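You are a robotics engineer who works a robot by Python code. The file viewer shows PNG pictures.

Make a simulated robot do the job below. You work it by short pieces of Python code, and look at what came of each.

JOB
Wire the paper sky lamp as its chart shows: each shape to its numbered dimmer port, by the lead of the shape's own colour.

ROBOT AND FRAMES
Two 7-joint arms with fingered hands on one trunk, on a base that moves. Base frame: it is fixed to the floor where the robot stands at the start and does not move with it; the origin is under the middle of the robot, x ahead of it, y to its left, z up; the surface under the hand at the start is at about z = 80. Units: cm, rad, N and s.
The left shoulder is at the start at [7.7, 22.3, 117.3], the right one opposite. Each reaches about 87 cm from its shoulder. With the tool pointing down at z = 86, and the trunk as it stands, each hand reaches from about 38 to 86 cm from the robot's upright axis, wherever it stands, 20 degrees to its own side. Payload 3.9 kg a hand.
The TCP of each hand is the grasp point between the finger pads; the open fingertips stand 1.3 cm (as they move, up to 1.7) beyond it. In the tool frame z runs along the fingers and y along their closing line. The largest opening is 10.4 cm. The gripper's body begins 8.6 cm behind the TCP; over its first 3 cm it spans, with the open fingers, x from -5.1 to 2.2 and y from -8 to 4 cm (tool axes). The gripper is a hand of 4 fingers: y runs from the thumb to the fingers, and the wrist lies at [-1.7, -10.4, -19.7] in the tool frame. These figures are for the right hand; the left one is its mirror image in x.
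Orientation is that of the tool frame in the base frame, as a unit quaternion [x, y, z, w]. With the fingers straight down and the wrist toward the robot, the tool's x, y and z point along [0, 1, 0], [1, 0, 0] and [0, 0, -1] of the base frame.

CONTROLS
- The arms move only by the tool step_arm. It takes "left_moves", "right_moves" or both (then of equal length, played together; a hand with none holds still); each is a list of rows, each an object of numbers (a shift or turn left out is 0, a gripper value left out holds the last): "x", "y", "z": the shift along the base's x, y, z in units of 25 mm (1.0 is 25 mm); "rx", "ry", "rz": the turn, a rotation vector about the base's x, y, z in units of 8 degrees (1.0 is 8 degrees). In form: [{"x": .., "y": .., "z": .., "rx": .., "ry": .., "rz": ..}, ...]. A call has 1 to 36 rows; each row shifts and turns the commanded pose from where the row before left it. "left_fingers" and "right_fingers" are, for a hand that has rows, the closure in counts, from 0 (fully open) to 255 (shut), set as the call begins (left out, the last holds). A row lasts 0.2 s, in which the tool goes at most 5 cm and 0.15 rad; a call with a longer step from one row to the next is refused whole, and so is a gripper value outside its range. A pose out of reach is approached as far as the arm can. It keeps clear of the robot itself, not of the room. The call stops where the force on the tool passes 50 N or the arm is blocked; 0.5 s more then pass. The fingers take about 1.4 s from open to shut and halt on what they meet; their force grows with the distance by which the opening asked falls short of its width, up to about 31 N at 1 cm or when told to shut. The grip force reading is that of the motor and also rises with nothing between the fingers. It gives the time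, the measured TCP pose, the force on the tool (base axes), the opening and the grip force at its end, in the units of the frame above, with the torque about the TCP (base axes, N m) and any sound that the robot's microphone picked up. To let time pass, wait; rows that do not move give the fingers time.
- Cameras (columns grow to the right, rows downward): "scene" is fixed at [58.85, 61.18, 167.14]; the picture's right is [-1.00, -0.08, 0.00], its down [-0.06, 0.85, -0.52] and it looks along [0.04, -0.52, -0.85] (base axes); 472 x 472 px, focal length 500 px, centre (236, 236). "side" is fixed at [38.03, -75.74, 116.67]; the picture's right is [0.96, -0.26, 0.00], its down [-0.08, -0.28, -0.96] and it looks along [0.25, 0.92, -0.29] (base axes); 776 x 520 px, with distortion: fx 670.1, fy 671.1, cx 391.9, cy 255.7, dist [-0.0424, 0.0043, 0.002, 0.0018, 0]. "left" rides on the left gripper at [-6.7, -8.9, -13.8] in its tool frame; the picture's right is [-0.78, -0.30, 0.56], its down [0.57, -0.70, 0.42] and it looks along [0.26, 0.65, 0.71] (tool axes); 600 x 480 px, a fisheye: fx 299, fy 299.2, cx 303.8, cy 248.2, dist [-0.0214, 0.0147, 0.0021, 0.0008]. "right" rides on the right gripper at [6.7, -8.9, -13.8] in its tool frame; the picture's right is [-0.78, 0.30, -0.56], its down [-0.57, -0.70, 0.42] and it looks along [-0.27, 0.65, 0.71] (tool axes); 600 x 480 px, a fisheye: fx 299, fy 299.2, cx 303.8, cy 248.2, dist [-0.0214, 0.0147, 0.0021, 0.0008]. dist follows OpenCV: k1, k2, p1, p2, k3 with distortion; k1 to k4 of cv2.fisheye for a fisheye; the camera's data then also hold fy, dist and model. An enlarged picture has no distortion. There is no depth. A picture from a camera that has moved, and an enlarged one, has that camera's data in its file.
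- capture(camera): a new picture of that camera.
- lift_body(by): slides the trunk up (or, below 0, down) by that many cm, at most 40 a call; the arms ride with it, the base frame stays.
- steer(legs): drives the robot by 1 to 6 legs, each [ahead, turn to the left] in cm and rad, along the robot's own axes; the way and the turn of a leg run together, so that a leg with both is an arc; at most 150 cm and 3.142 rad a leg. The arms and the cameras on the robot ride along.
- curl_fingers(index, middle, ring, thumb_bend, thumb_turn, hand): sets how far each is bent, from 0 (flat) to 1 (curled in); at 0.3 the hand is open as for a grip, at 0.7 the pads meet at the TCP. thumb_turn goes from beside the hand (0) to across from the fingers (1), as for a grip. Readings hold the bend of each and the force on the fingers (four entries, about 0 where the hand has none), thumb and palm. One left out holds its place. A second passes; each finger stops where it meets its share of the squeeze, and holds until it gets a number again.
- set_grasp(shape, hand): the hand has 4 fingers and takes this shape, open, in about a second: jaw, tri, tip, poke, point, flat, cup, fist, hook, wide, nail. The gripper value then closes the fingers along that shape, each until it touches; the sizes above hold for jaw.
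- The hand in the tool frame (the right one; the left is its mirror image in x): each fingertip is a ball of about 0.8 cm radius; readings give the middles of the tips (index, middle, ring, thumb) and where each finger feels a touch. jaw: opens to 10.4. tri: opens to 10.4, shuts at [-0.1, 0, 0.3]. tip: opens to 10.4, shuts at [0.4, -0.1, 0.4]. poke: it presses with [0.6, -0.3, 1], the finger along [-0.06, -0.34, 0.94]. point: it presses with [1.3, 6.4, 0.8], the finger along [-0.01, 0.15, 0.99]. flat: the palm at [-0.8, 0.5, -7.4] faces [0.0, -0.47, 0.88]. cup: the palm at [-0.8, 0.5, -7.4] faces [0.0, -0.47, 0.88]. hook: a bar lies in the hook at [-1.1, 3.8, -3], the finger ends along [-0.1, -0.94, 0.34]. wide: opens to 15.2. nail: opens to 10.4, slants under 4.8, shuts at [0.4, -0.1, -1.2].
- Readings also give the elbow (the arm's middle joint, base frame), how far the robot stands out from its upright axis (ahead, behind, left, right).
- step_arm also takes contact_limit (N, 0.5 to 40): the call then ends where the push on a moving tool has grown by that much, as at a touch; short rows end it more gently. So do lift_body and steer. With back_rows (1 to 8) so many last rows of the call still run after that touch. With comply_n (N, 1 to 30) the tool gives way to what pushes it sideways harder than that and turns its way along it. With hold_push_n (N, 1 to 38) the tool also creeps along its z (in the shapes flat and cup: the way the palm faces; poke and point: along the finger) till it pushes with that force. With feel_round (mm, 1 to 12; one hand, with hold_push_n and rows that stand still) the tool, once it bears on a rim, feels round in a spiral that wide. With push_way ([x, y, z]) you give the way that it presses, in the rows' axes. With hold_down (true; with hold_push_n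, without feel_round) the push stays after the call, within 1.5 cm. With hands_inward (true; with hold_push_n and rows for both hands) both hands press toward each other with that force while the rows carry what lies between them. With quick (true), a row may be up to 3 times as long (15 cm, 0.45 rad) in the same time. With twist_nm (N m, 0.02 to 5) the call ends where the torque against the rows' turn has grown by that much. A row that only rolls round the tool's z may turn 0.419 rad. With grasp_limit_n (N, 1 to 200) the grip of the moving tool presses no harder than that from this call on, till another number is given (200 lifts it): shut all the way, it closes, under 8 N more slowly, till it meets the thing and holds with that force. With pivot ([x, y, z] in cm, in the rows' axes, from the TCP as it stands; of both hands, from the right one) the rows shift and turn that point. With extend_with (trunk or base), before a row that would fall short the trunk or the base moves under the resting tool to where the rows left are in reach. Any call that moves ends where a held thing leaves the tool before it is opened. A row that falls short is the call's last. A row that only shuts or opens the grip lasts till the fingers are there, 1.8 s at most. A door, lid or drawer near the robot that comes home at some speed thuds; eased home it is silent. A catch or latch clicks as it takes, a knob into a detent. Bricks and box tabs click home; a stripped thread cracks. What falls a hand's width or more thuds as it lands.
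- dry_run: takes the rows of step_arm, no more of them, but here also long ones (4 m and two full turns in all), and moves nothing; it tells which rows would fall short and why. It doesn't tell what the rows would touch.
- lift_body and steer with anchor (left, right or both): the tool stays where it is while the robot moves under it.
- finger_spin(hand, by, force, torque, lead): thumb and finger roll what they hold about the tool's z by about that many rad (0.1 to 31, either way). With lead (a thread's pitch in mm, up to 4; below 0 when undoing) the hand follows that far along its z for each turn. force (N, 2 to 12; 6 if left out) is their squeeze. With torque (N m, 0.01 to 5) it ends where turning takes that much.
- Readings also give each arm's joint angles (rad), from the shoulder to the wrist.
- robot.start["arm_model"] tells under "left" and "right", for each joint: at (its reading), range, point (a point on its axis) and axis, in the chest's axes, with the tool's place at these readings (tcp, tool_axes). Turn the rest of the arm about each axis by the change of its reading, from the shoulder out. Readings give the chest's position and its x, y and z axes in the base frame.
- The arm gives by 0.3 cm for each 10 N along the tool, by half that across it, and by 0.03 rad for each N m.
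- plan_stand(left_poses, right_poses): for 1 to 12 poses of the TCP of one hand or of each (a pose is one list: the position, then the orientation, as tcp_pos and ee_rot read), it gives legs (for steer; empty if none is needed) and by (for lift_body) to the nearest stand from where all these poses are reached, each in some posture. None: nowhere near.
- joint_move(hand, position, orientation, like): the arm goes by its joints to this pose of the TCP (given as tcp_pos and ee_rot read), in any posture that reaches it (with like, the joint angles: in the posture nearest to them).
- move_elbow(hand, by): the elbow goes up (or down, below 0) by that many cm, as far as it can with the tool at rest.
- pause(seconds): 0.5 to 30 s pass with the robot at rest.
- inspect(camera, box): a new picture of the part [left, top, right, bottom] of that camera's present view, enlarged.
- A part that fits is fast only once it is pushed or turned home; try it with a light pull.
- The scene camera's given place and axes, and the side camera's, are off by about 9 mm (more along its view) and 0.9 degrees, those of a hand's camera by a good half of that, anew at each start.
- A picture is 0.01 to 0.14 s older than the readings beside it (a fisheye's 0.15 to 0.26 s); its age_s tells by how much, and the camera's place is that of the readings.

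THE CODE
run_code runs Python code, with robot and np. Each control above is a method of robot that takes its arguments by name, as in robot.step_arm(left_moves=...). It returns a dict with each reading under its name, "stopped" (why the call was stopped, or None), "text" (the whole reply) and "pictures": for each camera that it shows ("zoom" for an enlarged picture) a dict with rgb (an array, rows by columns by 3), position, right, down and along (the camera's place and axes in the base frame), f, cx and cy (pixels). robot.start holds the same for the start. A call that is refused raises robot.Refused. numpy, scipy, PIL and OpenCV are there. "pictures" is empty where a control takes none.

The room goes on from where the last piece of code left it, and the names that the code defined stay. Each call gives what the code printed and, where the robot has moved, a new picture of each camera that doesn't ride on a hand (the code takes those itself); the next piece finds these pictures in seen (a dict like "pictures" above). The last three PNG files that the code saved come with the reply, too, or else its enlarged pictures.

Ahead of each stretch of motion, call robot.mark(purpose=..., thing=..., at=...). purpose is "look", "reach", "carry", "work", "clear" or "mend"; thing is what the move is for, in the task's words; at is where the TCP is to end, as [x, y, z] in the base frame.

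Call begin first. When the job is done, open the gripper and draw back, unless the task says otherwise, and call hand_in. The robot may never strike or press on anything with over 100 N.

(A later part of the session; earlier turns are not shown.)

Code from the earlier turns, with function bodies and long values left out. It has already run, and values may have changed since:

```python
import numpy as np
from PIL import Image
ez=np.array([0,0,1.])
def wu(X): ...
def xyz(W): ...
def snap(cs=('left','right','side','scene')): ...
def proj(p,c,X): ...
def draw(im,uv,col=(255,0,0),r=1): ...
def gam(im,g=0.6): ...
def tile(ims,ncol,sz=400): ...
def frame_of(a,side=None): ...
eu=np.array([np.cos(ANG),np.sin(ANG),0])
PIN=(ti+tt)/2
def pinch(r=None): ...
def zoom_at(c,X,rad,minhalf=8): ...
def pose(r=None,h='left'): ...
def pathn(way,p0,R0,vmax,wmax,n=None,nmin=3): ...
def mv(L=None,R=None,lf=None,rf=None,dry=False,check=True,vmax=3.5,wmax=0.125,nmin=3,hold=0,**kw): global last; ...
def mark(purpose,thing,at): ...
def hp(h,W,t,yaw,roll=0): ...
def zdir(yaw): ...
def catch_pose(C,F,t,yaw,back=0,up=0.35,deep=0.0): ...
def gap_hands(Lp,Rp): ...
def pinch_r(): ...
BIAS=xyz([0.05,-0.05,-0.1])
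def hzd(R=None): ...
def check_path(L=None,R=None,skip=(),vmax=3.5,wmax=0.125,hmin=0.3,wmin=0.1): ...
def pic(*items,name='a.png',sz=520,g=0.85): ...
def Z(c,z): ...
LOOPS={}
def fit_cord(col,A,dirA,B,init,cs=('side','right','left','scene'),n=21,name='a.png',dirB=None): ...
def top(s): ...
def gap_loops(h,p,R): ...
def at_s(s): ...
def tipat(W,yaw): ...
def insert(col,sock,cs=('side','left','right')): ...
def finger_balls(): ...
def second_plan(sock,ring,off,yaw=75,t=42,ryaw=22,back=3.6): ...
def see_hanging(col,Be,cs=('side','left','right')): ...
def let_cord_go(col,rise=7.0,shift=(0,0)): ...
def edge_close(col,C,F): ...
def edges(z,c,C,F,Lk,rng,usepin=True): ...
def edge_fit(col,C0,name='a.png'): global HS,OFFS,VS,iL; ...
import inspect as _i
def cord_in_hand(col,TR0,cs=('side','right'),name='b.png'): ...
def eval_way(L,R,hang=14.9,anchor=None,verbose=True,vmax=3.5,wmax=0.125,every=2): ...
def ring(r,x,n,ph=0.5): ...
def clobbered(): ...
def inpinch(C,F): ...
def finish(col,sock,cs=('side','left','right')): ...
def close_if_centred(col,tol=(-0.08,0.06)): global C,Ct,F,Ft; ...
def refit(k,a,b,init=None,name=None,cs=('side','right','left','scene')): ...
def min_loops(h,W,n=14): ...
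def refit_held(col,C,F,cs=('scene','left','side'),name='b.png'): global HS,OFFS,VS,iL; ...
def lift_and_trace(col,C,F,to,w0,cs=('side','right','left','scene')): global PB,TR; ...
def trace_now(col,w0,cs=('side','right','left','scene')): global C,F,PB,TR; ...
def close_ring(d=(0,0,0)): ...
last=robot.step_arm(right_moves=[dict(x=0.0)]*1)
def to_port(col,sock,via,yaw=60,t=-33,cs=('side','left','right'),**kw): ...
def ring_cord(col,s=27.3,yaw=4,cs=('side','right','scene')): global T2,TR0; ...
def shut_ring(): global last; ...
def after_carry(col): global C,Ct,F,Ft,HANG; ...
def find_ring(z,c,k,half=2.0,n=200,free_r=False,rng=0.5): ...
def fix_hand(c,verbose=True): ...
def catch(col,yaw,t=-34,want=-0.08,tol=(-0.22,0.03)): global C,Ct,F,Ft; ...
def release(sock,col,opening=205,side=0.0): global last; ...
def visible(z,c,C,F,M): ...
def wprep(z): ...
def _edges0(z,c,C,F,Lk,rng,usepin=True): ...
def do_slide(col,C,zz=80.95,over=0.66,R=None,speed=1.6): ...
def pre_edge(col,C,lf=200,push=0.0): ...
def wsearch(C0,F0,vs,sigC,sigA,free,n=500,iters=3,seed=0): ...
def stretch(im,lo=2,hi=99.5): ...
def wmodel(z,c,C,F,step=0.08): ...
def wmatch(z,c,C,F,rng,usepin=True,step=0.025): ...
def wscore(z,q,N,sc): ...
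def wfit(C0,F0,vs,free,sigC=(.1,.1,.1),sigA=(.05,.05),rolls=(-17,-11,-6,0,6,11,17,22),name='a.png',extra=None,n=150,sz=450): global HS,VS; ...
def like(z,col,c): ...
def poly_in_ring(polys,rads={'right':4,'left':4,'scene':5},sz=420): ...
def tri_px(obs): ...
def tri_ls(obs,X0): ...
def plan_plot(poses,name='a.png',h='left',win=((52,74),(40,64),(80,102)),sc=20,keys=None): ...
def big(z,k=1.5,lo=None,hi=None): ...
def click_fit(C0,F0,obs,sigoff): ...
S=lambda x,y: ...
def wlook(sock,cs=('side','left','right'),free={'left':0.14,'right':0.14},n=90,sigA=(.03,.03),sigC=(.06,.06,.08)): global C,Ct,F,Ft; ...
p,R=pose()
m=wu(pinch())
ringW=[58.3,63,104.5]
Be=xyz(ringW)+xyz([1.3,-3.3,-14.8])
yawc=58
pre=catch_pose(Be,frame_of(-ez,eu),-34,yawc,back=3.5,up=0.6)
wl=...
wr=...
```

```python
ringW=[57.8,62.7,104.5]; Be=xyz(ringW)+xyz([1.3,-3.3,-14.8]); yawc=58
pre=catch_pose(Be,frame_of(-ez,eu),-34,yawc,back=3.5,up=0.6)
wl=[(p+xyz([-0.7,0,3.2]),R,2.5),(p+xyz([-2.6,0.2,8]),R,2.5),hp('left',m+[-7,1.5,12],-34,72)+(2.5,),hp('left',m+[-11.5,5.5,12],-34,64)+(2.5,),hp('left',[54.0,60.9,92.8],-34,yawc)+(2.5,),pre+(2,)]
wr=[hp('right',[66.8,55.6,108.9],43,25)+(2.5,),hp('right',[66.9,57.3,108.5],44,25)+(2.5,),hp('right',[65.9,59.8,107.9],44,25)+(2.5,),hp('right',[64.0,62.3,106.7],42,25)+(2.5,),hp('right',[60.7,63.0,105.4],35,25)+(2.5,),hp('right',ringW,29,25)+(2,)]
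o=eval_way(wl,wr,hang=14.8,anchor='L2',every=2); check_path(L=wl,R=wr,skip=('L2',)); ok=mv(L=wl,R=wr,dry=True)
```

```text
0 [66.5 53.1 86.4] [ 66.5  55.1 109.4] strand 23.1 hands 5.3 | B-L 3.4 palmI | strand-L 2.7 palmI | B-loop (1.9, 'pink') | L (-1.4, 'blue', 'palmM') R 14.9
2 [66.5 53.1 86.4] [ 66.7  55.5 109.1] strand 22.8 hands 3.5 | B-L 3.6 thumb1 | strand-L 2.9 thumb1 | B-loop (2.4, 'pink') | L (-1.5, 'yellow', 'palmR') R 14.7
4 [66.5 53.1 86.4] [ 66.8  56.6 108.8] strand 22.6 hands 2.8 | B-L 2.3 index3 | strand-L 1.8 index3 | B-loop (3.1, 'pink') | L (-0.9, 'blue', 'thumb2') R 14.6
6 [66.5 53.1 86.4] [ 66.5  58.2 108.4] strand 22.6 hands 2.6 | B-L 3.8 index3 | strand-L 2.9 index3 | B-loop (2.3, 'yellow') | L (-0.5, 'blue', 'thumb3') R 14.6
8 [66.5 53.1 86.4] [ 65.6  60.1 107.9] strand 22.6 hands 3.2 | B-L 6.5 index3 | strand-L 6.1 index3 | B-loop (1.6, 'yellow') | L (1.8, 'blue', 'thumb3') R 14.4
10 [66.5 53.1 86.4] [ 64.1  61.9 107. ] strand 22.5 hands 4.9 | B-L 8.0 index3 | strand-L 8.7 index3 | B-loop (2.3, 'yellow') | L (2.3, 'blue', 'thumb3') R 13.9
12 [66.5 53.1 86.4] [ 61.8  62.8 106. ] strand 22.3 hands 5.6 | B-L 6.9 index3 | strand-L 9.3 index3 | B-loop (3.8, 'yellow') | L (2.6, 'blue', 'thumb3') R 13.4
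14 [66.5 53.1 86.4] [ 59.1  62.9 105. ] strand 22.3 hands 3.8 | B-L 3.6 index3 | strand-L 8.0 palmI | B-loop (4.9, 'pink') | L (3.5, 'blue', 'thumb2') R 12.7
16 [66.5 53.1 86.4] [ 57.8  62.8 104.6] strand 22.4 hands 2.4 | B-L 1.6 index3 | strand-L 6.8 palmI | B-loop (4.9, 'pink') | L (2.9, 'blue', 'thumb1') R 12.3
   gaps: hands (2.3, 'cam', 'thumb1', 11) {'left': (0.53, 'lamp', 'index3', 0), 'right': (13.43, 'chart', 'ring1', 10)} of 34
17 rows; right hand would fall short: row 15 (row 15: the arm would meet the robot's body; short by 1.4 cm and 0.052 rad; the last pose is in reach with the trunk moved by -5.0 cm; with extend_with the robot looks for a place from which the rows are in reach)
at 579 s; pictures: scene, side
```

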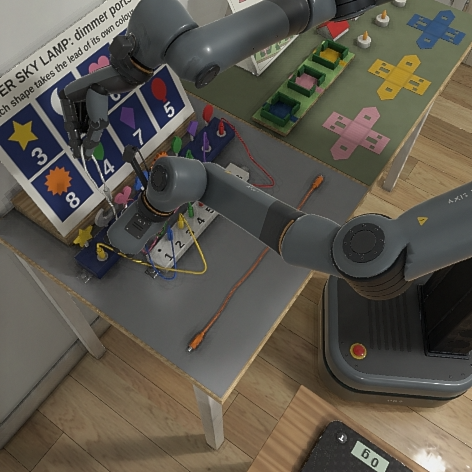

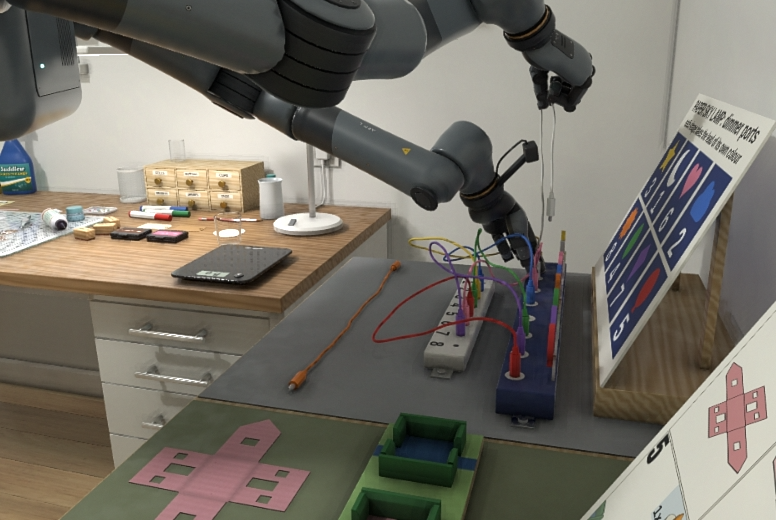

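```python
wl=[(p+xyz([-0.7,0,3.2]),R,2.5),(p+xyz([-2.6,0.2,8]),R,2.3),hp('left',m+[-7,1.5,11.7],-34,72)+(2.2,),hp('left',m+[-11.3,5.5,11.3],-34,64)+(2.2,),hp('left',[54.3,60.7,91.8],-34,yawc)+(2.3,),pre+(2,),pre+(1.5,)]
for tt in (29,26,23):
    wr=[hp('right',[66.8,55.6,108.9],43,25)+(2.5,),hp('right',[66.9,57.3,108.5],44,25)+(2.5,),hp('right',[65.9,59.8,107.9],44,25)+(2.5,),hp('right',[64.0,62.3,106.7],42,25)+(2.5,),hp('right',[60.7,63.0,105.4],tt+5,25)+(2.5,),hp('right',ringW,tt,25)+(2.5,)]
    ok=mv(L=wl,R=wr,dry=True)
    if ok: break
o=eval_way(wl,wr,hang=14.8,anchor='L2',every=2); check_path(L=wl,R=wr,skip=('L2',))
```

```text
17 rows; right hand would fall short: row 14 (row 14: the arm would meet the robot's body; short by 0.6 cm and 0.017 rad; the last pose is in reach with the trunk moved by -5.0 cm; with extend_with the robot looks for a place from which the rows are in reach)

17 rows; right hand would fall short: row 13 (row 13: the arm is stretched; short by 1.4 cm and 0.07 rad; no clear posture reaches the last pose from here; it does with the base 10.0 cm ahead and 0.0 to the left; it does with the tool turned by [0.489, -0.192, -0.052] rad about the base axes; with extend_with the robot looks for a place from which the rows are in reach)

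17 rows; right hand would fall short: row 12, 13 (row 12: the arm is stretched; short by 0.7 cm and 0.035 rad; no clear posture reaches the last pose from here; it does with the base 10.0 cm ahead and 0.0 to the left; with extend_with the robot looks for a place from which the rows are in reach)

0 [66.5 53.1 86.4] [ 66.5  55.1 109.4] strand 23.1 hands 5.2 | B-L 3.4 palmI | strand-L 2.7 palmI | B-loop (1.9, 'pink') | L (-1.4, 'blue', 'palmM') R 14.9
2 [66.5 53.1 86.4] [ 66.7  55.5 109.1] strand 22.8 hands 3.5 | B-L 3.6 thumb2 | strand-L 2.8 thumb2 | B-loop (2.4, 'pink') | L (-1.4, 'yellow', 'palmR') R 14.7
4 [66.5 53.1 86.4] [ 66.8  56.7 108.8] strand 22.6 hands 2.8 | B-L 2.2 index3 | strand-L 1.6 index3 | B-loop (3.1, 'pink') | L (-0.7, 'blue', 'thumb2') R 14.6
6 [66.5 53.1 86.4] [ 66.4  58.4 108.4] strand 22.6 hands 2.8 | B-L 4.7 index3 | strand-L 4.0 index3 | B-loop (2.2, 'yellow') | L (-0.3, 'blue', 'thumb3') R 14.6
8 [66.5 53.1 86.4] [ 65.4  60.4 107.7] strand 22.6 hands 4.9 | B-L 7.6 index3 | strand-L 7.6 index3 | B-loop (1.6, 'yellow') | L (1.6, 'blue', 'thumb3') R 14.3
10 [66.5 53.1 86.4] [ 63.8  62.2 106.8] strand 22.5 hands 7.0 | B-L 8.4 index3 | strand-L 9.8 index3 | B-loop (2.5, 'yellow') | L (1.9, 'blue', 'thumb3') R 13.9
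12 [66.5 53.1 86.4] [ 61.3  62.9 105.8] strand 22.3 hands 6.3 | B-L 6.0 index3 | strand-L 9.9 index3 | B-loop (4.1, 'yellow') | L (3.3, 'blue', 'thumb2') R 13.8
14 [66.5 53.1 86.4] [ 58.9  62.9 105. ] strand 22.3 hands 3.6 | B-L 2.7 index3 | strand-L 7.7 palmI | B-loop (4.8, 'pink') | L (3.0, 'blue', 'thumb1') R 12.7
16 [66.5 53.1 86.4] [ 57.8  62.8 104.6] strand 22.4 hands 2.8 | B-L 1.7 index3 | strand-L 6.8 palmI | B-loop (4.8, 'pink') | L (2.9, 'blue', 'thumb1') R 12.3
   gaps: hands (2.4, 'cam', 'thumb1', 10) {'left': (0.53, 'lamp', 'index3', 0), 'right': (13.42, 'chart', 'ring1', 10)} of 34
at 579 s; pictures: scene, side
```

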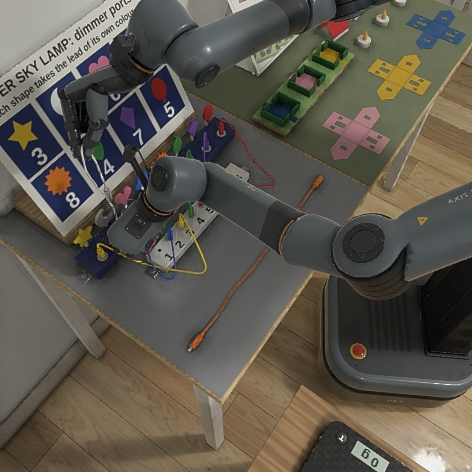

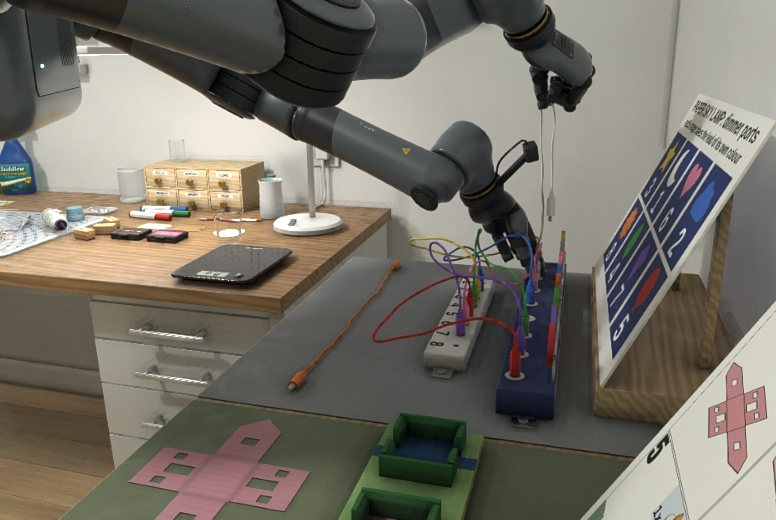

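```python
import io,contextlib
def quiet(f,*a,**k):
    with contextlib.redirect_stdout(io.StringIO()) as s: r=f(*a,**k)
    return r,s.getvalue()
def mk(ringW,tt,yw,yawc=56):
    Be=xyz(ringW)+xyz([1.3,-3.3,-14.8]); pre=catch_pose(Be,frame_of(-ez,eu),-34,yawc,back=3.5,up=0.6); pw=wu(pre[0]+pre[1]@PIN+BIAS)
    wl=[(p+xyz([-0.7,0,3.2]),R,2.5),(p+xyz([-2.6,0.2,8]),R,2.3),hp('left',m+[-7,1.5,11.7],-34,72)+(2.2,),hp('left',m+[-11.3,5.5,11.3],-34,64)+(2.2,),hp('left',pw+[-1.8,-0.3,1.6],-34,yawc)+(2.3,),pre+(2,),pre+(1.5,)]
    wr=[hp('right',[66.8,55.6,108.9],43,25)+(2.5,),hp('right',[66.9,57.3,108.5],44,25)+(2.5,),hp('right',[65.9,59.8,107.9],44,(50+yw)/3)+(2.5,),hp('right',[64.0,61.9,106.9],42,(25+yw)/2)+(2.5,),hp('right',[60.9,ringW[1]+0.2,105.7],tt+6,yw)+(2.5,),hp('right',ringW,tt,yw)+(2.5,)]
    return wl,wr,Be
for ringW in ([57.8,62.7,104.5],[58,62,104.9],[59,62.3,105]):
    for tt,yw in ((30,25),(34,25),(30,33),(30,17)):
        wl,wr,Be=mk(ringW,tt,yw); ok,s=quiet(mv,L=wl,R=wr,dry=True)
        cpo=catch_pose(Be,frame_of(-ez,eu),-34,56,up=0.45)
        print(ringW,tt,yw,ok,s[30:110].strip() if not ok else '',gap_hands(cpo,wr[-1][:2])[0],gap_loops('left',*cpo)[0][:2])
```

```text
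[57.8, 62.7, 104.5] 30 25 True  2.6 (0.9, 'blue')
[57.8, 62.7, 104.5] 34 25 True  2.2 (0.9, 'blue')
[57.8, 62.7, 104.5] 30 33 True  2.5 (0.9, 'blue')
[57.8, 62.7, 104.5] 30 17 False short: row 15, 16, 17 (row 15: the arm would meet the robot's body; short by 1. 1.9 (0.9, 'blue')
[58, 62, 104.9] 30 25 True  2.6 (0.7, 'blue')
[58, 62, 104.9] 34 25 True  2.2 (0.7, 'blue')
[58, 62, 104.9] 30 33 True  2.5 (0.7, 'blue')
[58, 62, 104.9] 30 17 True  1.9 (0.7, 'blue')
[59, 62.3, 105] 30 25 True  2.6 (1.1, 'blue')
[59, 62.3, 105] 34 25 True  2.2 (1.1, 'blue')
[59, 62.3, 105] 30 33 True  2.5 (1.1, 'blue')
[59, 62.3, 105] 30 17 False short: row 15 (row 15: the arm would meet the robot's body; short by 0.6 cm and 1.9 (1.1, 'blue')
at 579 s; pictures: scene, side
```

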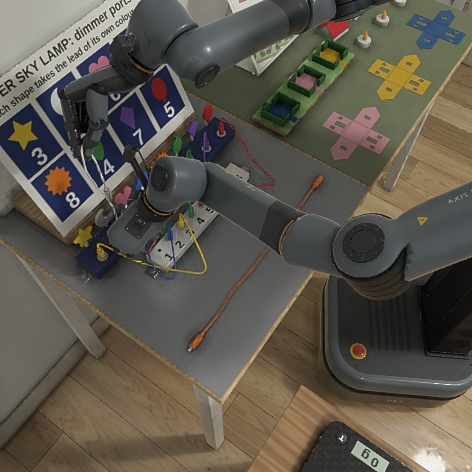

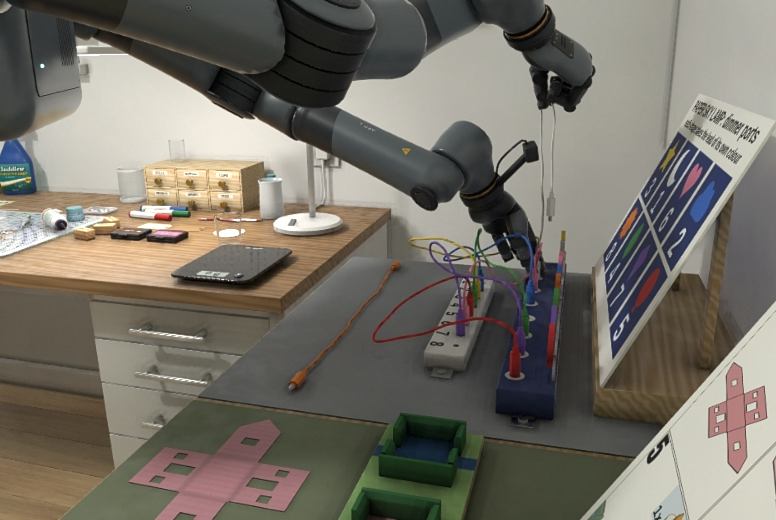

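```python
release('L2','white',opening=208,side=0.1)
p,R=pose(); 
wl=[(p+xyz([-0.7,0,3.0]),R),(p+xyz([-2.6,0.2,7.8]),R)]
wr=[hp('right',[66.8,55.6,108.9],43,25),hp('right',[66.9,57.3,108.5],44,25)]
mark('clear','white plug in the moon socket',wl[-1][0])
mv(L=wl,R=wr,vmax=2.0,contact_limit=2.5)
snap(); X=xyz([62,53,90]); pic(('side',X,10),('scene',X,11),('left',xyz([63,53,88]),9),name='a.png',sz=600,g=0.7)
```

```text
t 580.0 stopped None
   L [65.92 53.09 84.45] F [-0.3 -1.  -0.5] w 2.15 grip 0.1 ff [0.1, 0.0, 0.1, 0.0, 0.0, 0.0] touch None q [ 0.93  0.51 -1.24  1.1   0.52 -1.02  2.33] elb [ 22.  47. 113.]
t 583.7 stopped None
   L [63.4  53.31 92.24] F [1.  0.7 1.1] w 2.07 grip 0.0 ff [0.1, 0.0, 0.1, 0.0, 0.0, 0.0] touch None q [ 0.93  0.7  -1.15  1.44  0.56 -1.21  2.32] elb [ 18.  51. 115.]
   R [ 66.95  56.74 108.57] F [ 0.5 -0.2  0.7] w 0.0 grip 2.8 ff [0.0, 0.0, 0.1, 0.0, 0.0, 0.0] touch None q [ 1.24  0.1  -0.83  0.9   0.64 -0.92  1.61] elb [ 48.   9. 119.]
at 584 s; pictures: scene, side, a.png
```

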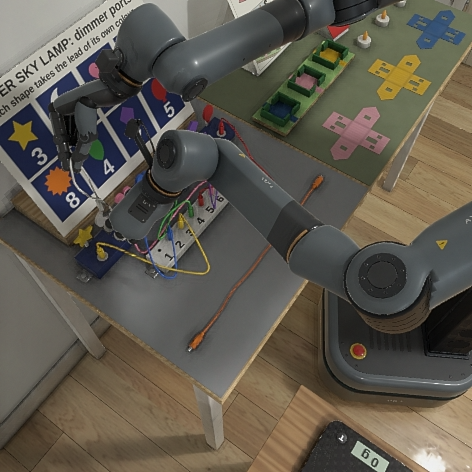

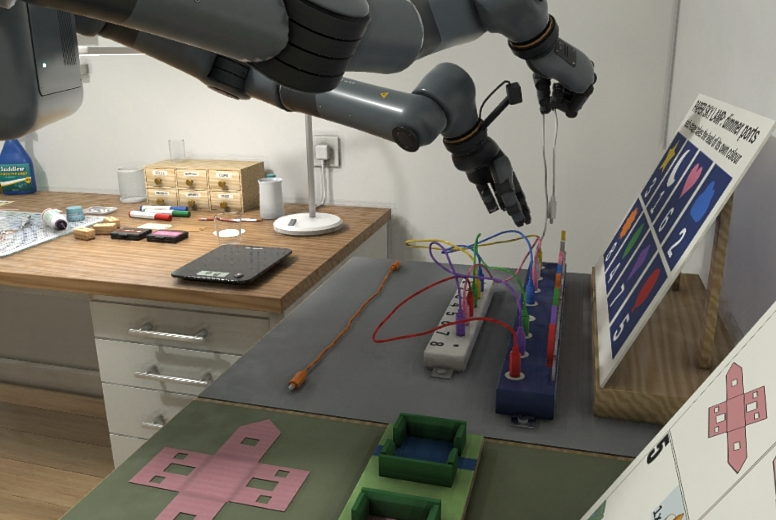

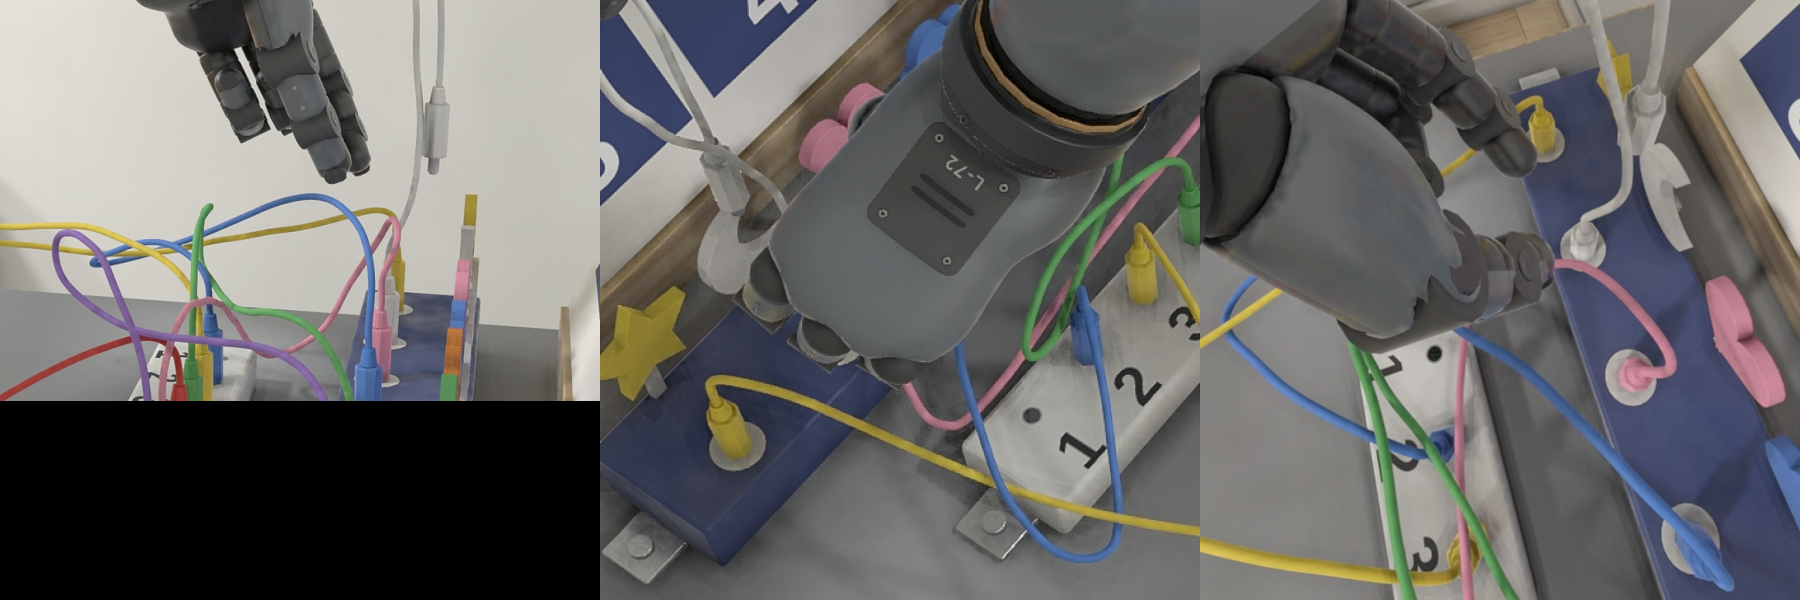

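```python
print(fix_hand('left',False),fix_hand('right',False))
OLD={k:v.copy() for k,v in LOOPS.items()}
def sag(k,dzs):
    Lp=OLD[k][6:56:4,1:4].copy(); s=np.linspace(0,1,len(Lp)); Lp[:,2]-=np.interp(s,np.linspace(0,1,len(dzs)),dzs); return Lp
refit('yellow','D3','L1',init=sag('yellow',[0.3,2.5,4.5,4.5,3.2,0.6]),name='a.png')
refit('blue','D2','L4',init=sag('blue',[0.3,2.5,4.5,3,1.8,0.8]),name='b.png')
refit('pink','D6','L3',init=sag('pink',[0,1,3,5.5,4.5,1.5]),name='c.png')
```

```text
4 5
yellow [[58.6, 44.2, 85.7], [56.4, 45.5, 88.7], [52.8, 47.3, 89.5], [49.2, 48.9, 89.1], [46.7, 51.5, 87.6], [49.8, 53.6, 86.6], [53.7, 54.7, 86.4], [57.6, 55.8, 86.8], [61.4, 56.9, 87.5], [65.1, 58.1, 88.5], [67.0, 59.0, 85.4]]
blue [[58.8, 47.6, 85.4], [57.4, 48.4, 88.8], [54.5, 50.8, 88.0], [52.5, 53.9, 86.6], [55.6, 55.4, 87.0], [58.7, 53.4, 88.6], [61.1, 50.6, 90.3], [63.6, 47.7, 91.6], [66.2, 44.9, 92.7], [66.8, 42.4, 90.5], [66.4, 41.9, 86.6]]
pink [[58.5, 34.0, 85.5], [57.7, 37.4, 87.4], [58.7, 41.1, 88.3], [59.1, 44.8, 87.2], [59.6, 48.1, 85.2], [60.3, 50.9, 82.7], [62.9, 53.3, 82.6], [64.7, 52.4, 85.9], [66.1, 51.0, 89.3], [67.1, 47.7, 90.3], [66.5, 47.3, 86.4]]
at 584 s; pictures: a.png, b.png, c.png
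```

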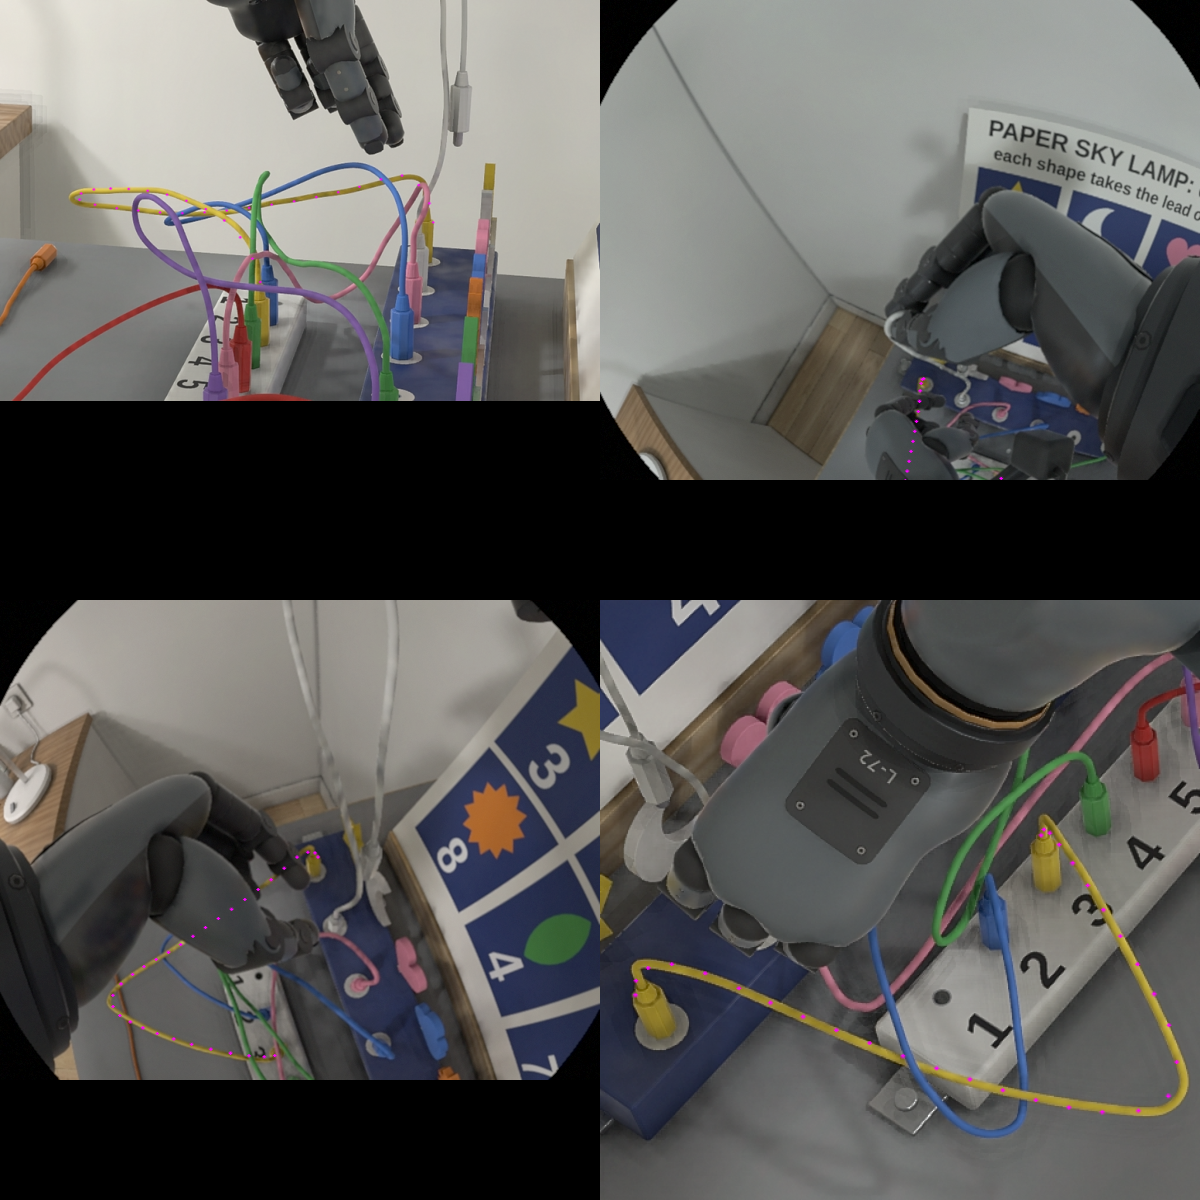

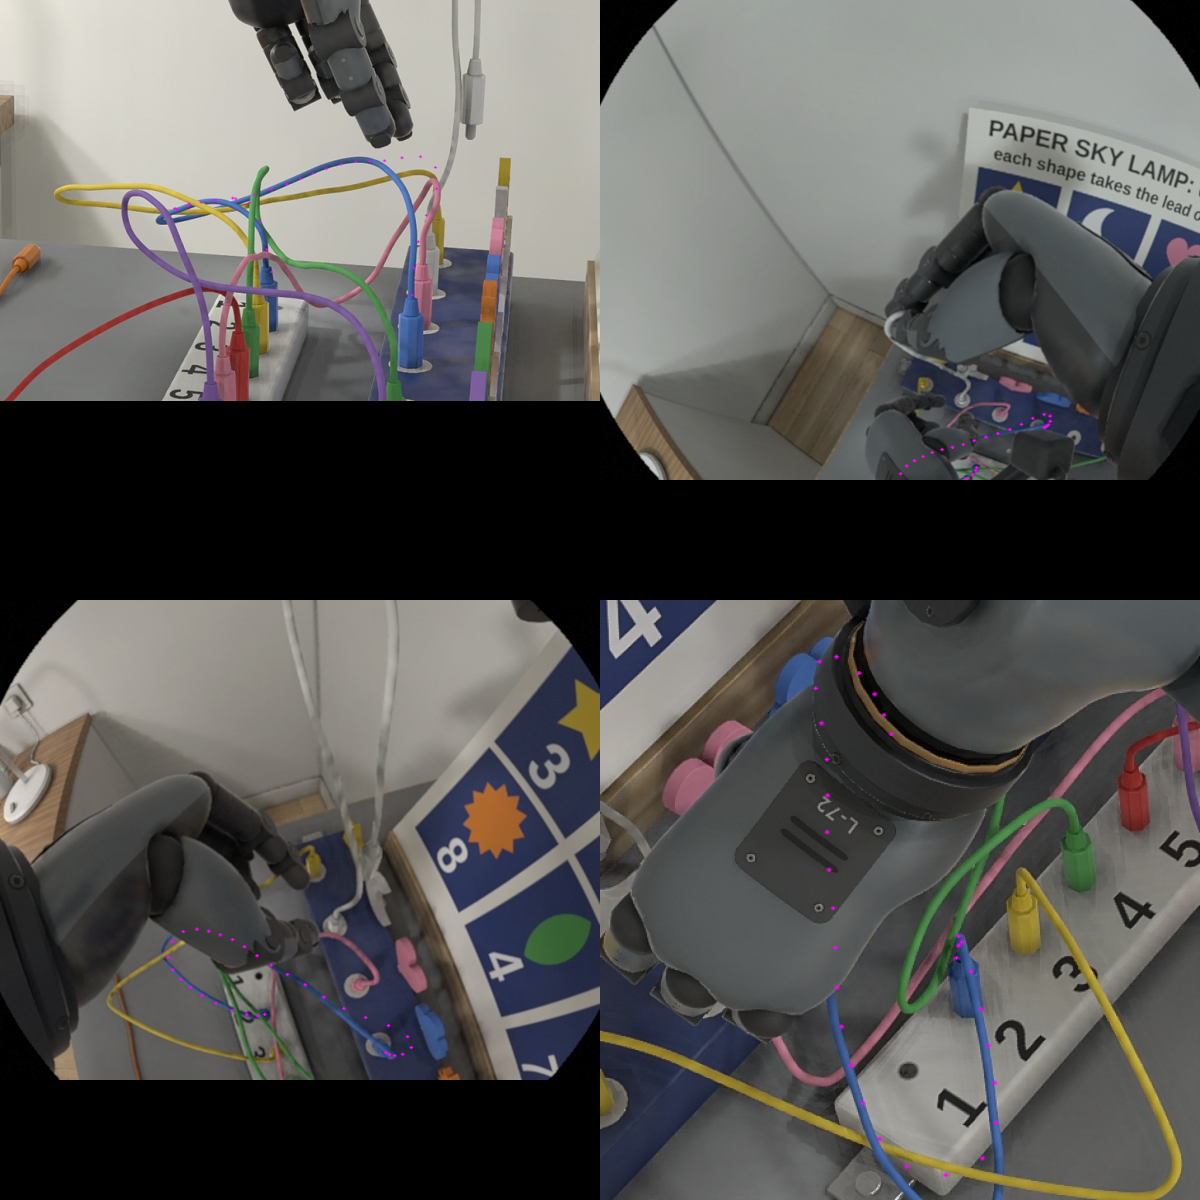

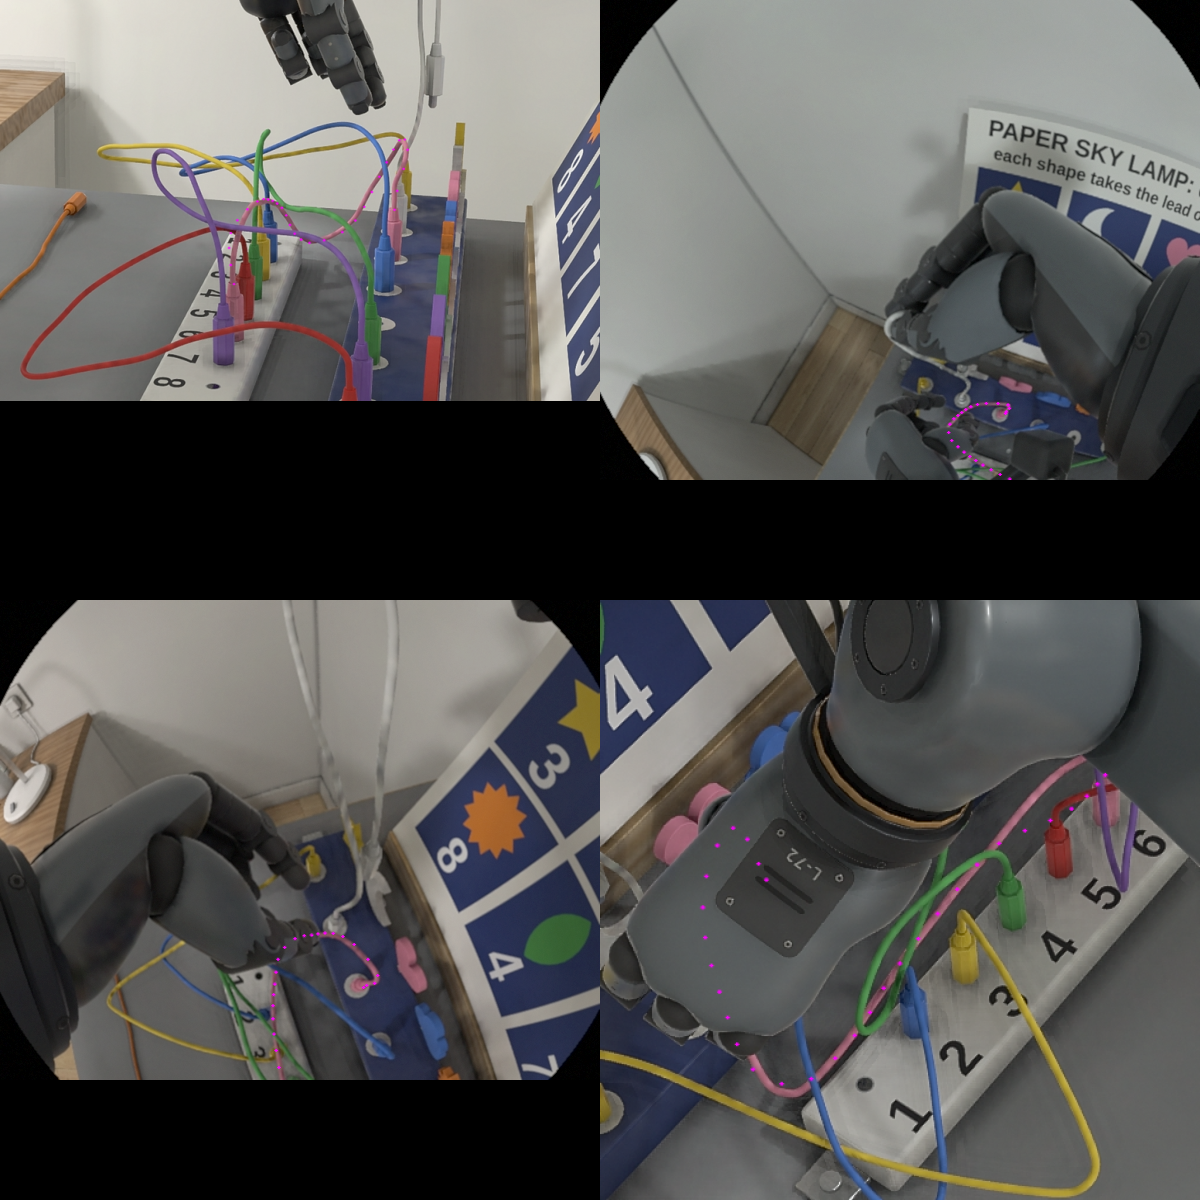

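```python
refit('blue','D2','L4',init=[[57.2,48.6,88.6],[55,50.7,88.3],[53,53.3,87],[52.3,55.8,86],[54.5,56.6,86.3],[57,55,87.6],[59.5,52.3,89.3],[62,49.3,91],[64.3,46.3,91.8],[66,43.3,90.5]],name='a.png')
refit('green','D4','L6',name='b.png')
p,R=pose(); m=wu(pinch()); print(m, wu(pinch_r()))
ringW=[57.5,59.6,105.6]; yawc=60; Be=xyz(ringW)+xyz([1.3,-3.3,-14.8]); pre=catch_pose(Be,frame_of(-ez,eu),-34,yawc,back=3.5,up=0.6); pw=wu(pre[0]+pre[1]@PIN+BIAS)
wl=[hp('left',[60.3,54.3,94.2],-34,71)+(2.5,),hp('left',[56.2,56.3,93.6],-34,64)+(2.5,),hp('left',pw+[-0.7,-0.2,0.7],-34,yawc)+(2.5,),pre+(2,),pre+(1,)]
wr=[hp('right',[66.5,55.3,108.8],43,25)+(2.5,),hp('right',[64,54.9,108.7],39,25)+(2.5,),hp('right',[60.5,55.8,107.7],34,25)+(2,),hp('right',[58.2,57.6,106.5],31,26)+(1.7,),hp('right',ringW,30,27)+(1.8,)]
o=eval_way(wl,wr,hang=14.8,anchor='L2',every=1); check_path(L=wl,R=wr); ok=mv(L=wl,R=wr,dry=True)
cpo=catch_pose(Be,frame_of(-ez,eu),-34,yawc,up=0.45); print(gap_hands(cpo,wr[-1][:2]),gap_loops('left',*cpo))
```

```text
blue [[58.8, 47.6, 85.3], [57.6, 48.3, 88.9], [54.6, 50.7, 88.1], [52.6, 53.7, 86.7], [56.0, 55.1, 87.1], [59.1, 53.0, 88.8], [61.4, 50.2, 90.6], [63.9, 47.2, 91.7], [66.7, 44.5, 91.5], [69.2, 42.8, 89.1], [67.6, 41.5, 86.0]]
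green [[58.6, 40.7, 85.5], [58.3, 42.3, 89.1], [58.2, 45.5, 91.1], [58.2, 49.3, 90.6], [57.3, 51.5, 88.2], [58.3, 48.5, 86.6], [59.7, 44.9, 86.9], [60.4, 41.3, 88.0], [61.8, 37.8, 89.1], [64.2, 34.7, 89.3], [66.1, 31.8, 87.3]]
[63.912 53.187 92.125] [ 66.763  57.239 108.562]
0 [66.5 53.1 86.4] [ 66.7  57.  108.6] strand 22.5 hands 2.2 | B-L 2.8 index3 | strand-L 2.0 index3 | B-loop (4.7, 'pink') | L (2.0, 'blue', 'thumb3') R 17.4
1 [66.5 53.1 86.4] [ 66.6  56.5 108.7] strand 22.5 hands 2.6 | B-L 3.7 index3 | strand-L 3.0 index3 | B-loop (4.4, 'pink') | L (2.3, 'blue', 'thumb3') R 17.4
2 [66.5 53.1 86.4] [ 66.5  55.8 108.8] strand 22.6 hands 3.6 | B-L 5.0 index3 | strand-L 4.4 index3 | B-loop (3.8, 'pink') | L (3.0, 'blue', 'thumb3') R 17.4
3 [66.5 53.1 86.4] [ 66.   55.4 108.9] strand 22.6 hands 4.8 | B-L 6.2 index3 | strand-L 5.9 index3 | B-loop (3.3, 'pink') | L (3.8, 'blue', 'thumb3') R 17.3
4 [66.5 53.1 86.4] [ 65.1  55.1 108.8] strand 22.6 hands 5.5 | B-L 7.1 index3 | strand-L 7.2 index3 | B-loop (3.0, 'pink') | L (4.0, 'green', 'thumb3') R 17.2
5 [66.5 53.1 86.4] [ 64.1  55.1 108.7] strand 22.6 hands 6.0 | B-L 7.8 index3 | strand-L 8.4 index3 | B-loop (3.0, 'pink') | L (4.6, 'green', 'thumb3') R 17.0
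6 [66.5 53.1 86.4] [ 62.7  55.3 108.4] strand 22.5 hands 5.6 | B-L 7.5 index3 | strand-L 9.0 index3 | B-loop (3.4, 'pink') | L (5.0, 'blue', 'thumb3') R 16.7
7 [66.5 53.1 86.4] [ 61.1  55.8 107.9] strand 22.4 hands 4.7 | B-L 6.6 thumb3 | strand-L 9.1 index3 | B-loop (2.8, 'blue') | L (4.7, 'blue', 'thumb3') R 16.4
8 [66.5 53.1 86.4] [ 59.6  56.6 107.3] strand 22.3 hands 3.7 | B-L 5.4 thumb3 | strand-L 8.5 cam | B-loop (2.3, 'blue') | L (4.4, 'blue', 'thumb3') R 16.2
9 [66.5 53.1 86.4] [ 58.5  57.5 106.7] strand 22.3 hands 2.7 | B-L 3.9 thumb3 | strand-L 8.0 cam | B-loop (2.3, 'blue') | L (4.1, 'blue', 'thumb3') R 16.0
10 [66.5 53.1 86.4] [ 57.8  58.6 106.2] strand 22.3 hands 2.4 | B-L 2.7 index3 | strand-L 7.5 palmI | B-loop (1.9, 'yellow') | L (3.8, 'blue', 'thumb3') R 15.9
11 [66.5 53.1 86.4] [ 57.6  59.3 105.8] strand 22.3 hands 2.4 | B-L 2.0 index3 | strand-L 6.9 palmI | B-loop (1.8, 'yellow') | L (3.8, 'blue', 'thumb3') R 15.9
12 [66.5 53.1 86.4] [ 57.4  59.6 105.7] strand 22.3 hands 2.5 | B-L 1.7 index3 | strand-L 6.7 palmI | B-loop (1.8, 'yellow') | L (3.8, 'blue', 'thumb3') R 15.9
   gaps: hands (2.1, 'cam', 'thumb1', 0) {'left': (5.41, 'L2', 'index3', 0), 'right': (13.43, 'chart', 'ring1', 0)} of 26
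13 rows; every row is in reach

(2.5, 'cam', 'palmR') [(2.3, 'blue', 'thumb3', 19), (3.2, 'green', 'thumb3', 14), (3.3, 'yellow', 'index3', 31)]
at 584 s; pictures: scene, side, a.png, b.png
```

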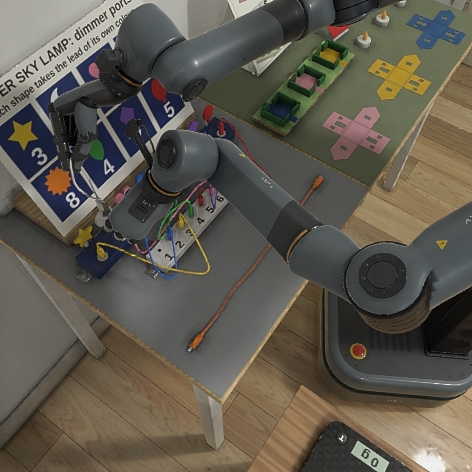

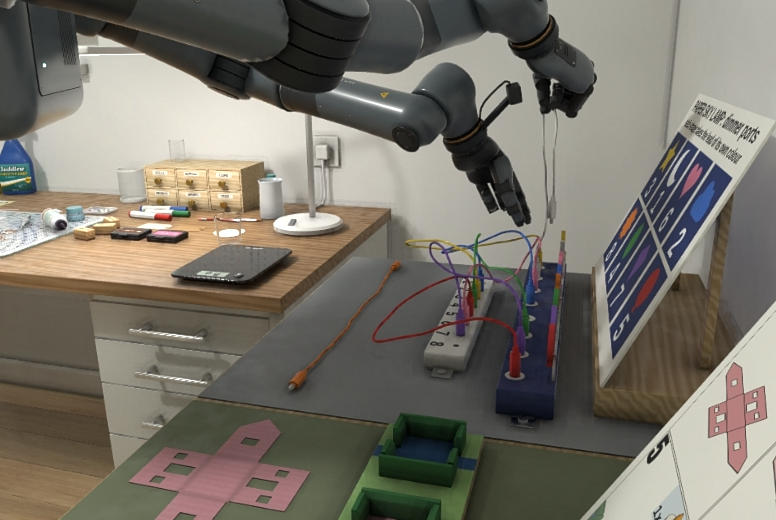

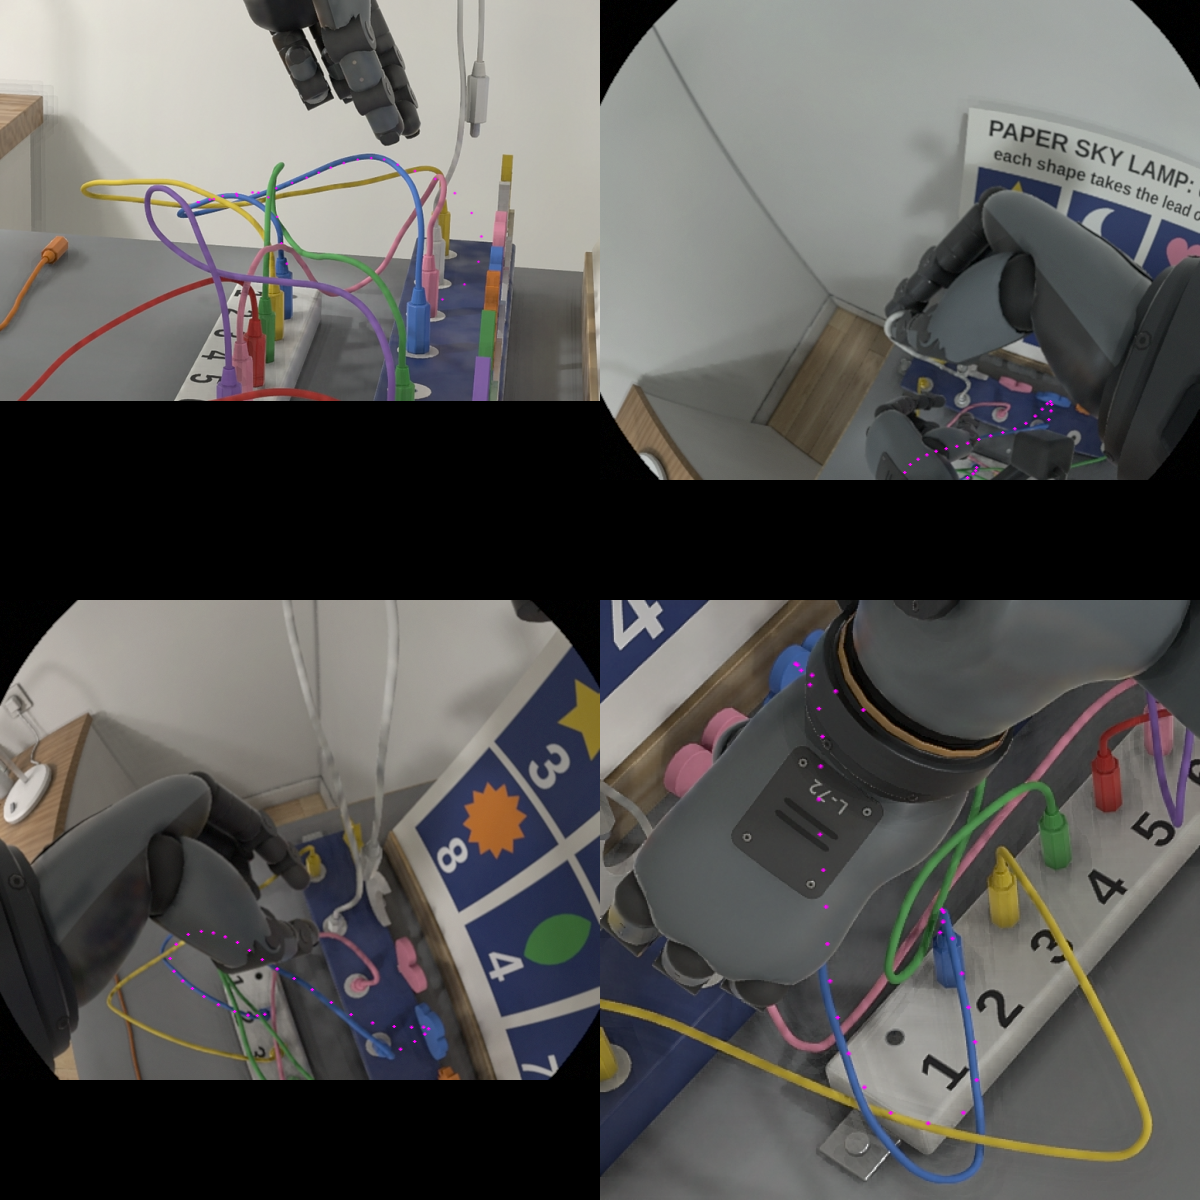

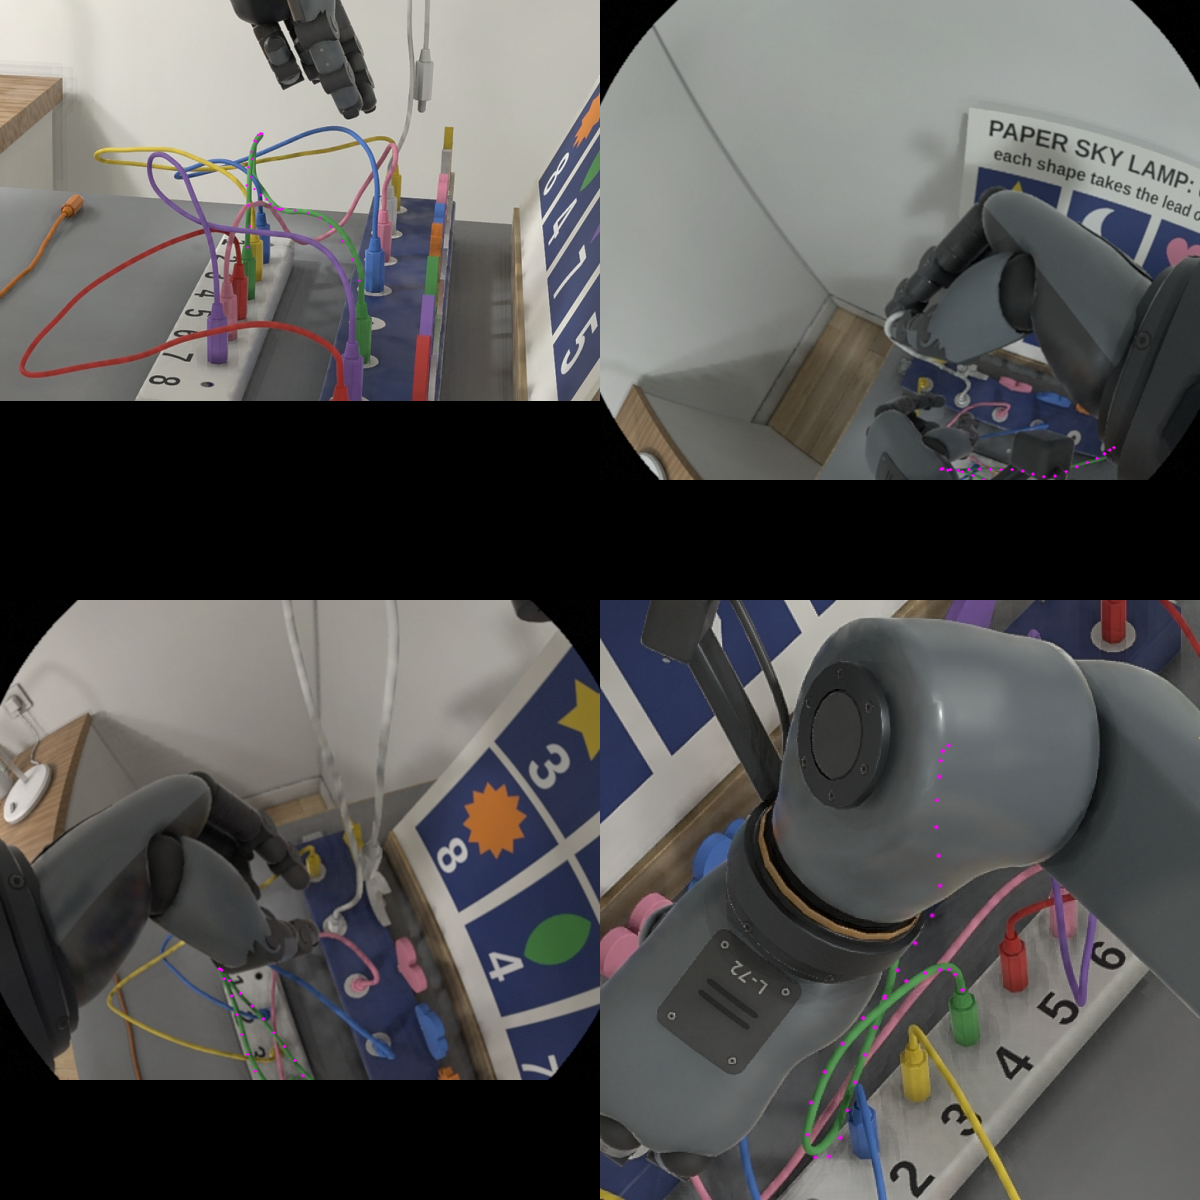

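```python
mark('reach','white lead, second plug',pre[0])
mv(L=wl,R=wr,lf=200,hold=6)
snap(); print(fix_hand('left',False),fix_hand('right',False)); print(last['right_mean force'])
Be=pinch_r()+xyz([1.3,-3.3,-14.8])
vs=[(zoom_at(c,Be,4),c) for c in ('side','scene','right','left')]; vs=[v for v in vs if v[0] is not None]
ims=[]
for z,c in vs:
    im=gam(z['rgb'],0.8); draw(im,proj(z,c,Be),(255,0,0),4); ims.append(im); print(c,z['rgb'].shape)
Image.fromarray(tile(ims,len(ims),400)).save('a.png')
pic(('side',xyz([60,56,96]),15),('scene',xyz([60,56,96]),15),name='b.png',sz=560)
```

```text
t 588.0 stopped None
   L [55.28 58.4  91.57] F [-0.1  0.1  0. ] w 2.21 grip 0.1 ff [0.0, 0.0, 0.1, 0.0, 0.0, 0.1] touch None q [ 0.72  1.06 -1.14  1.71  0.4  -0.85  2.22] elb [  7.  55. 116.]
   R [ 57.77  59.3  105.9 ] F [-0.   0.3 -0.2] w 0.0 grip 3.0 ff [0.0, 0.0, 0.0, 0.0, 0.0, 0.0] touch None q [ 1.32 -0.03 -1.01  0.91  0.57 -1.12  1.72] elb [ 45.  12. 120.]
5 3
[0.12, 0.24, -0.17]
side (519, 776, 3)
scene (472, 472, 3)
right (600, 600, 3)
left (600, 600, 3)
at 589 s; pictures: scene, side, a.png, b.png
```

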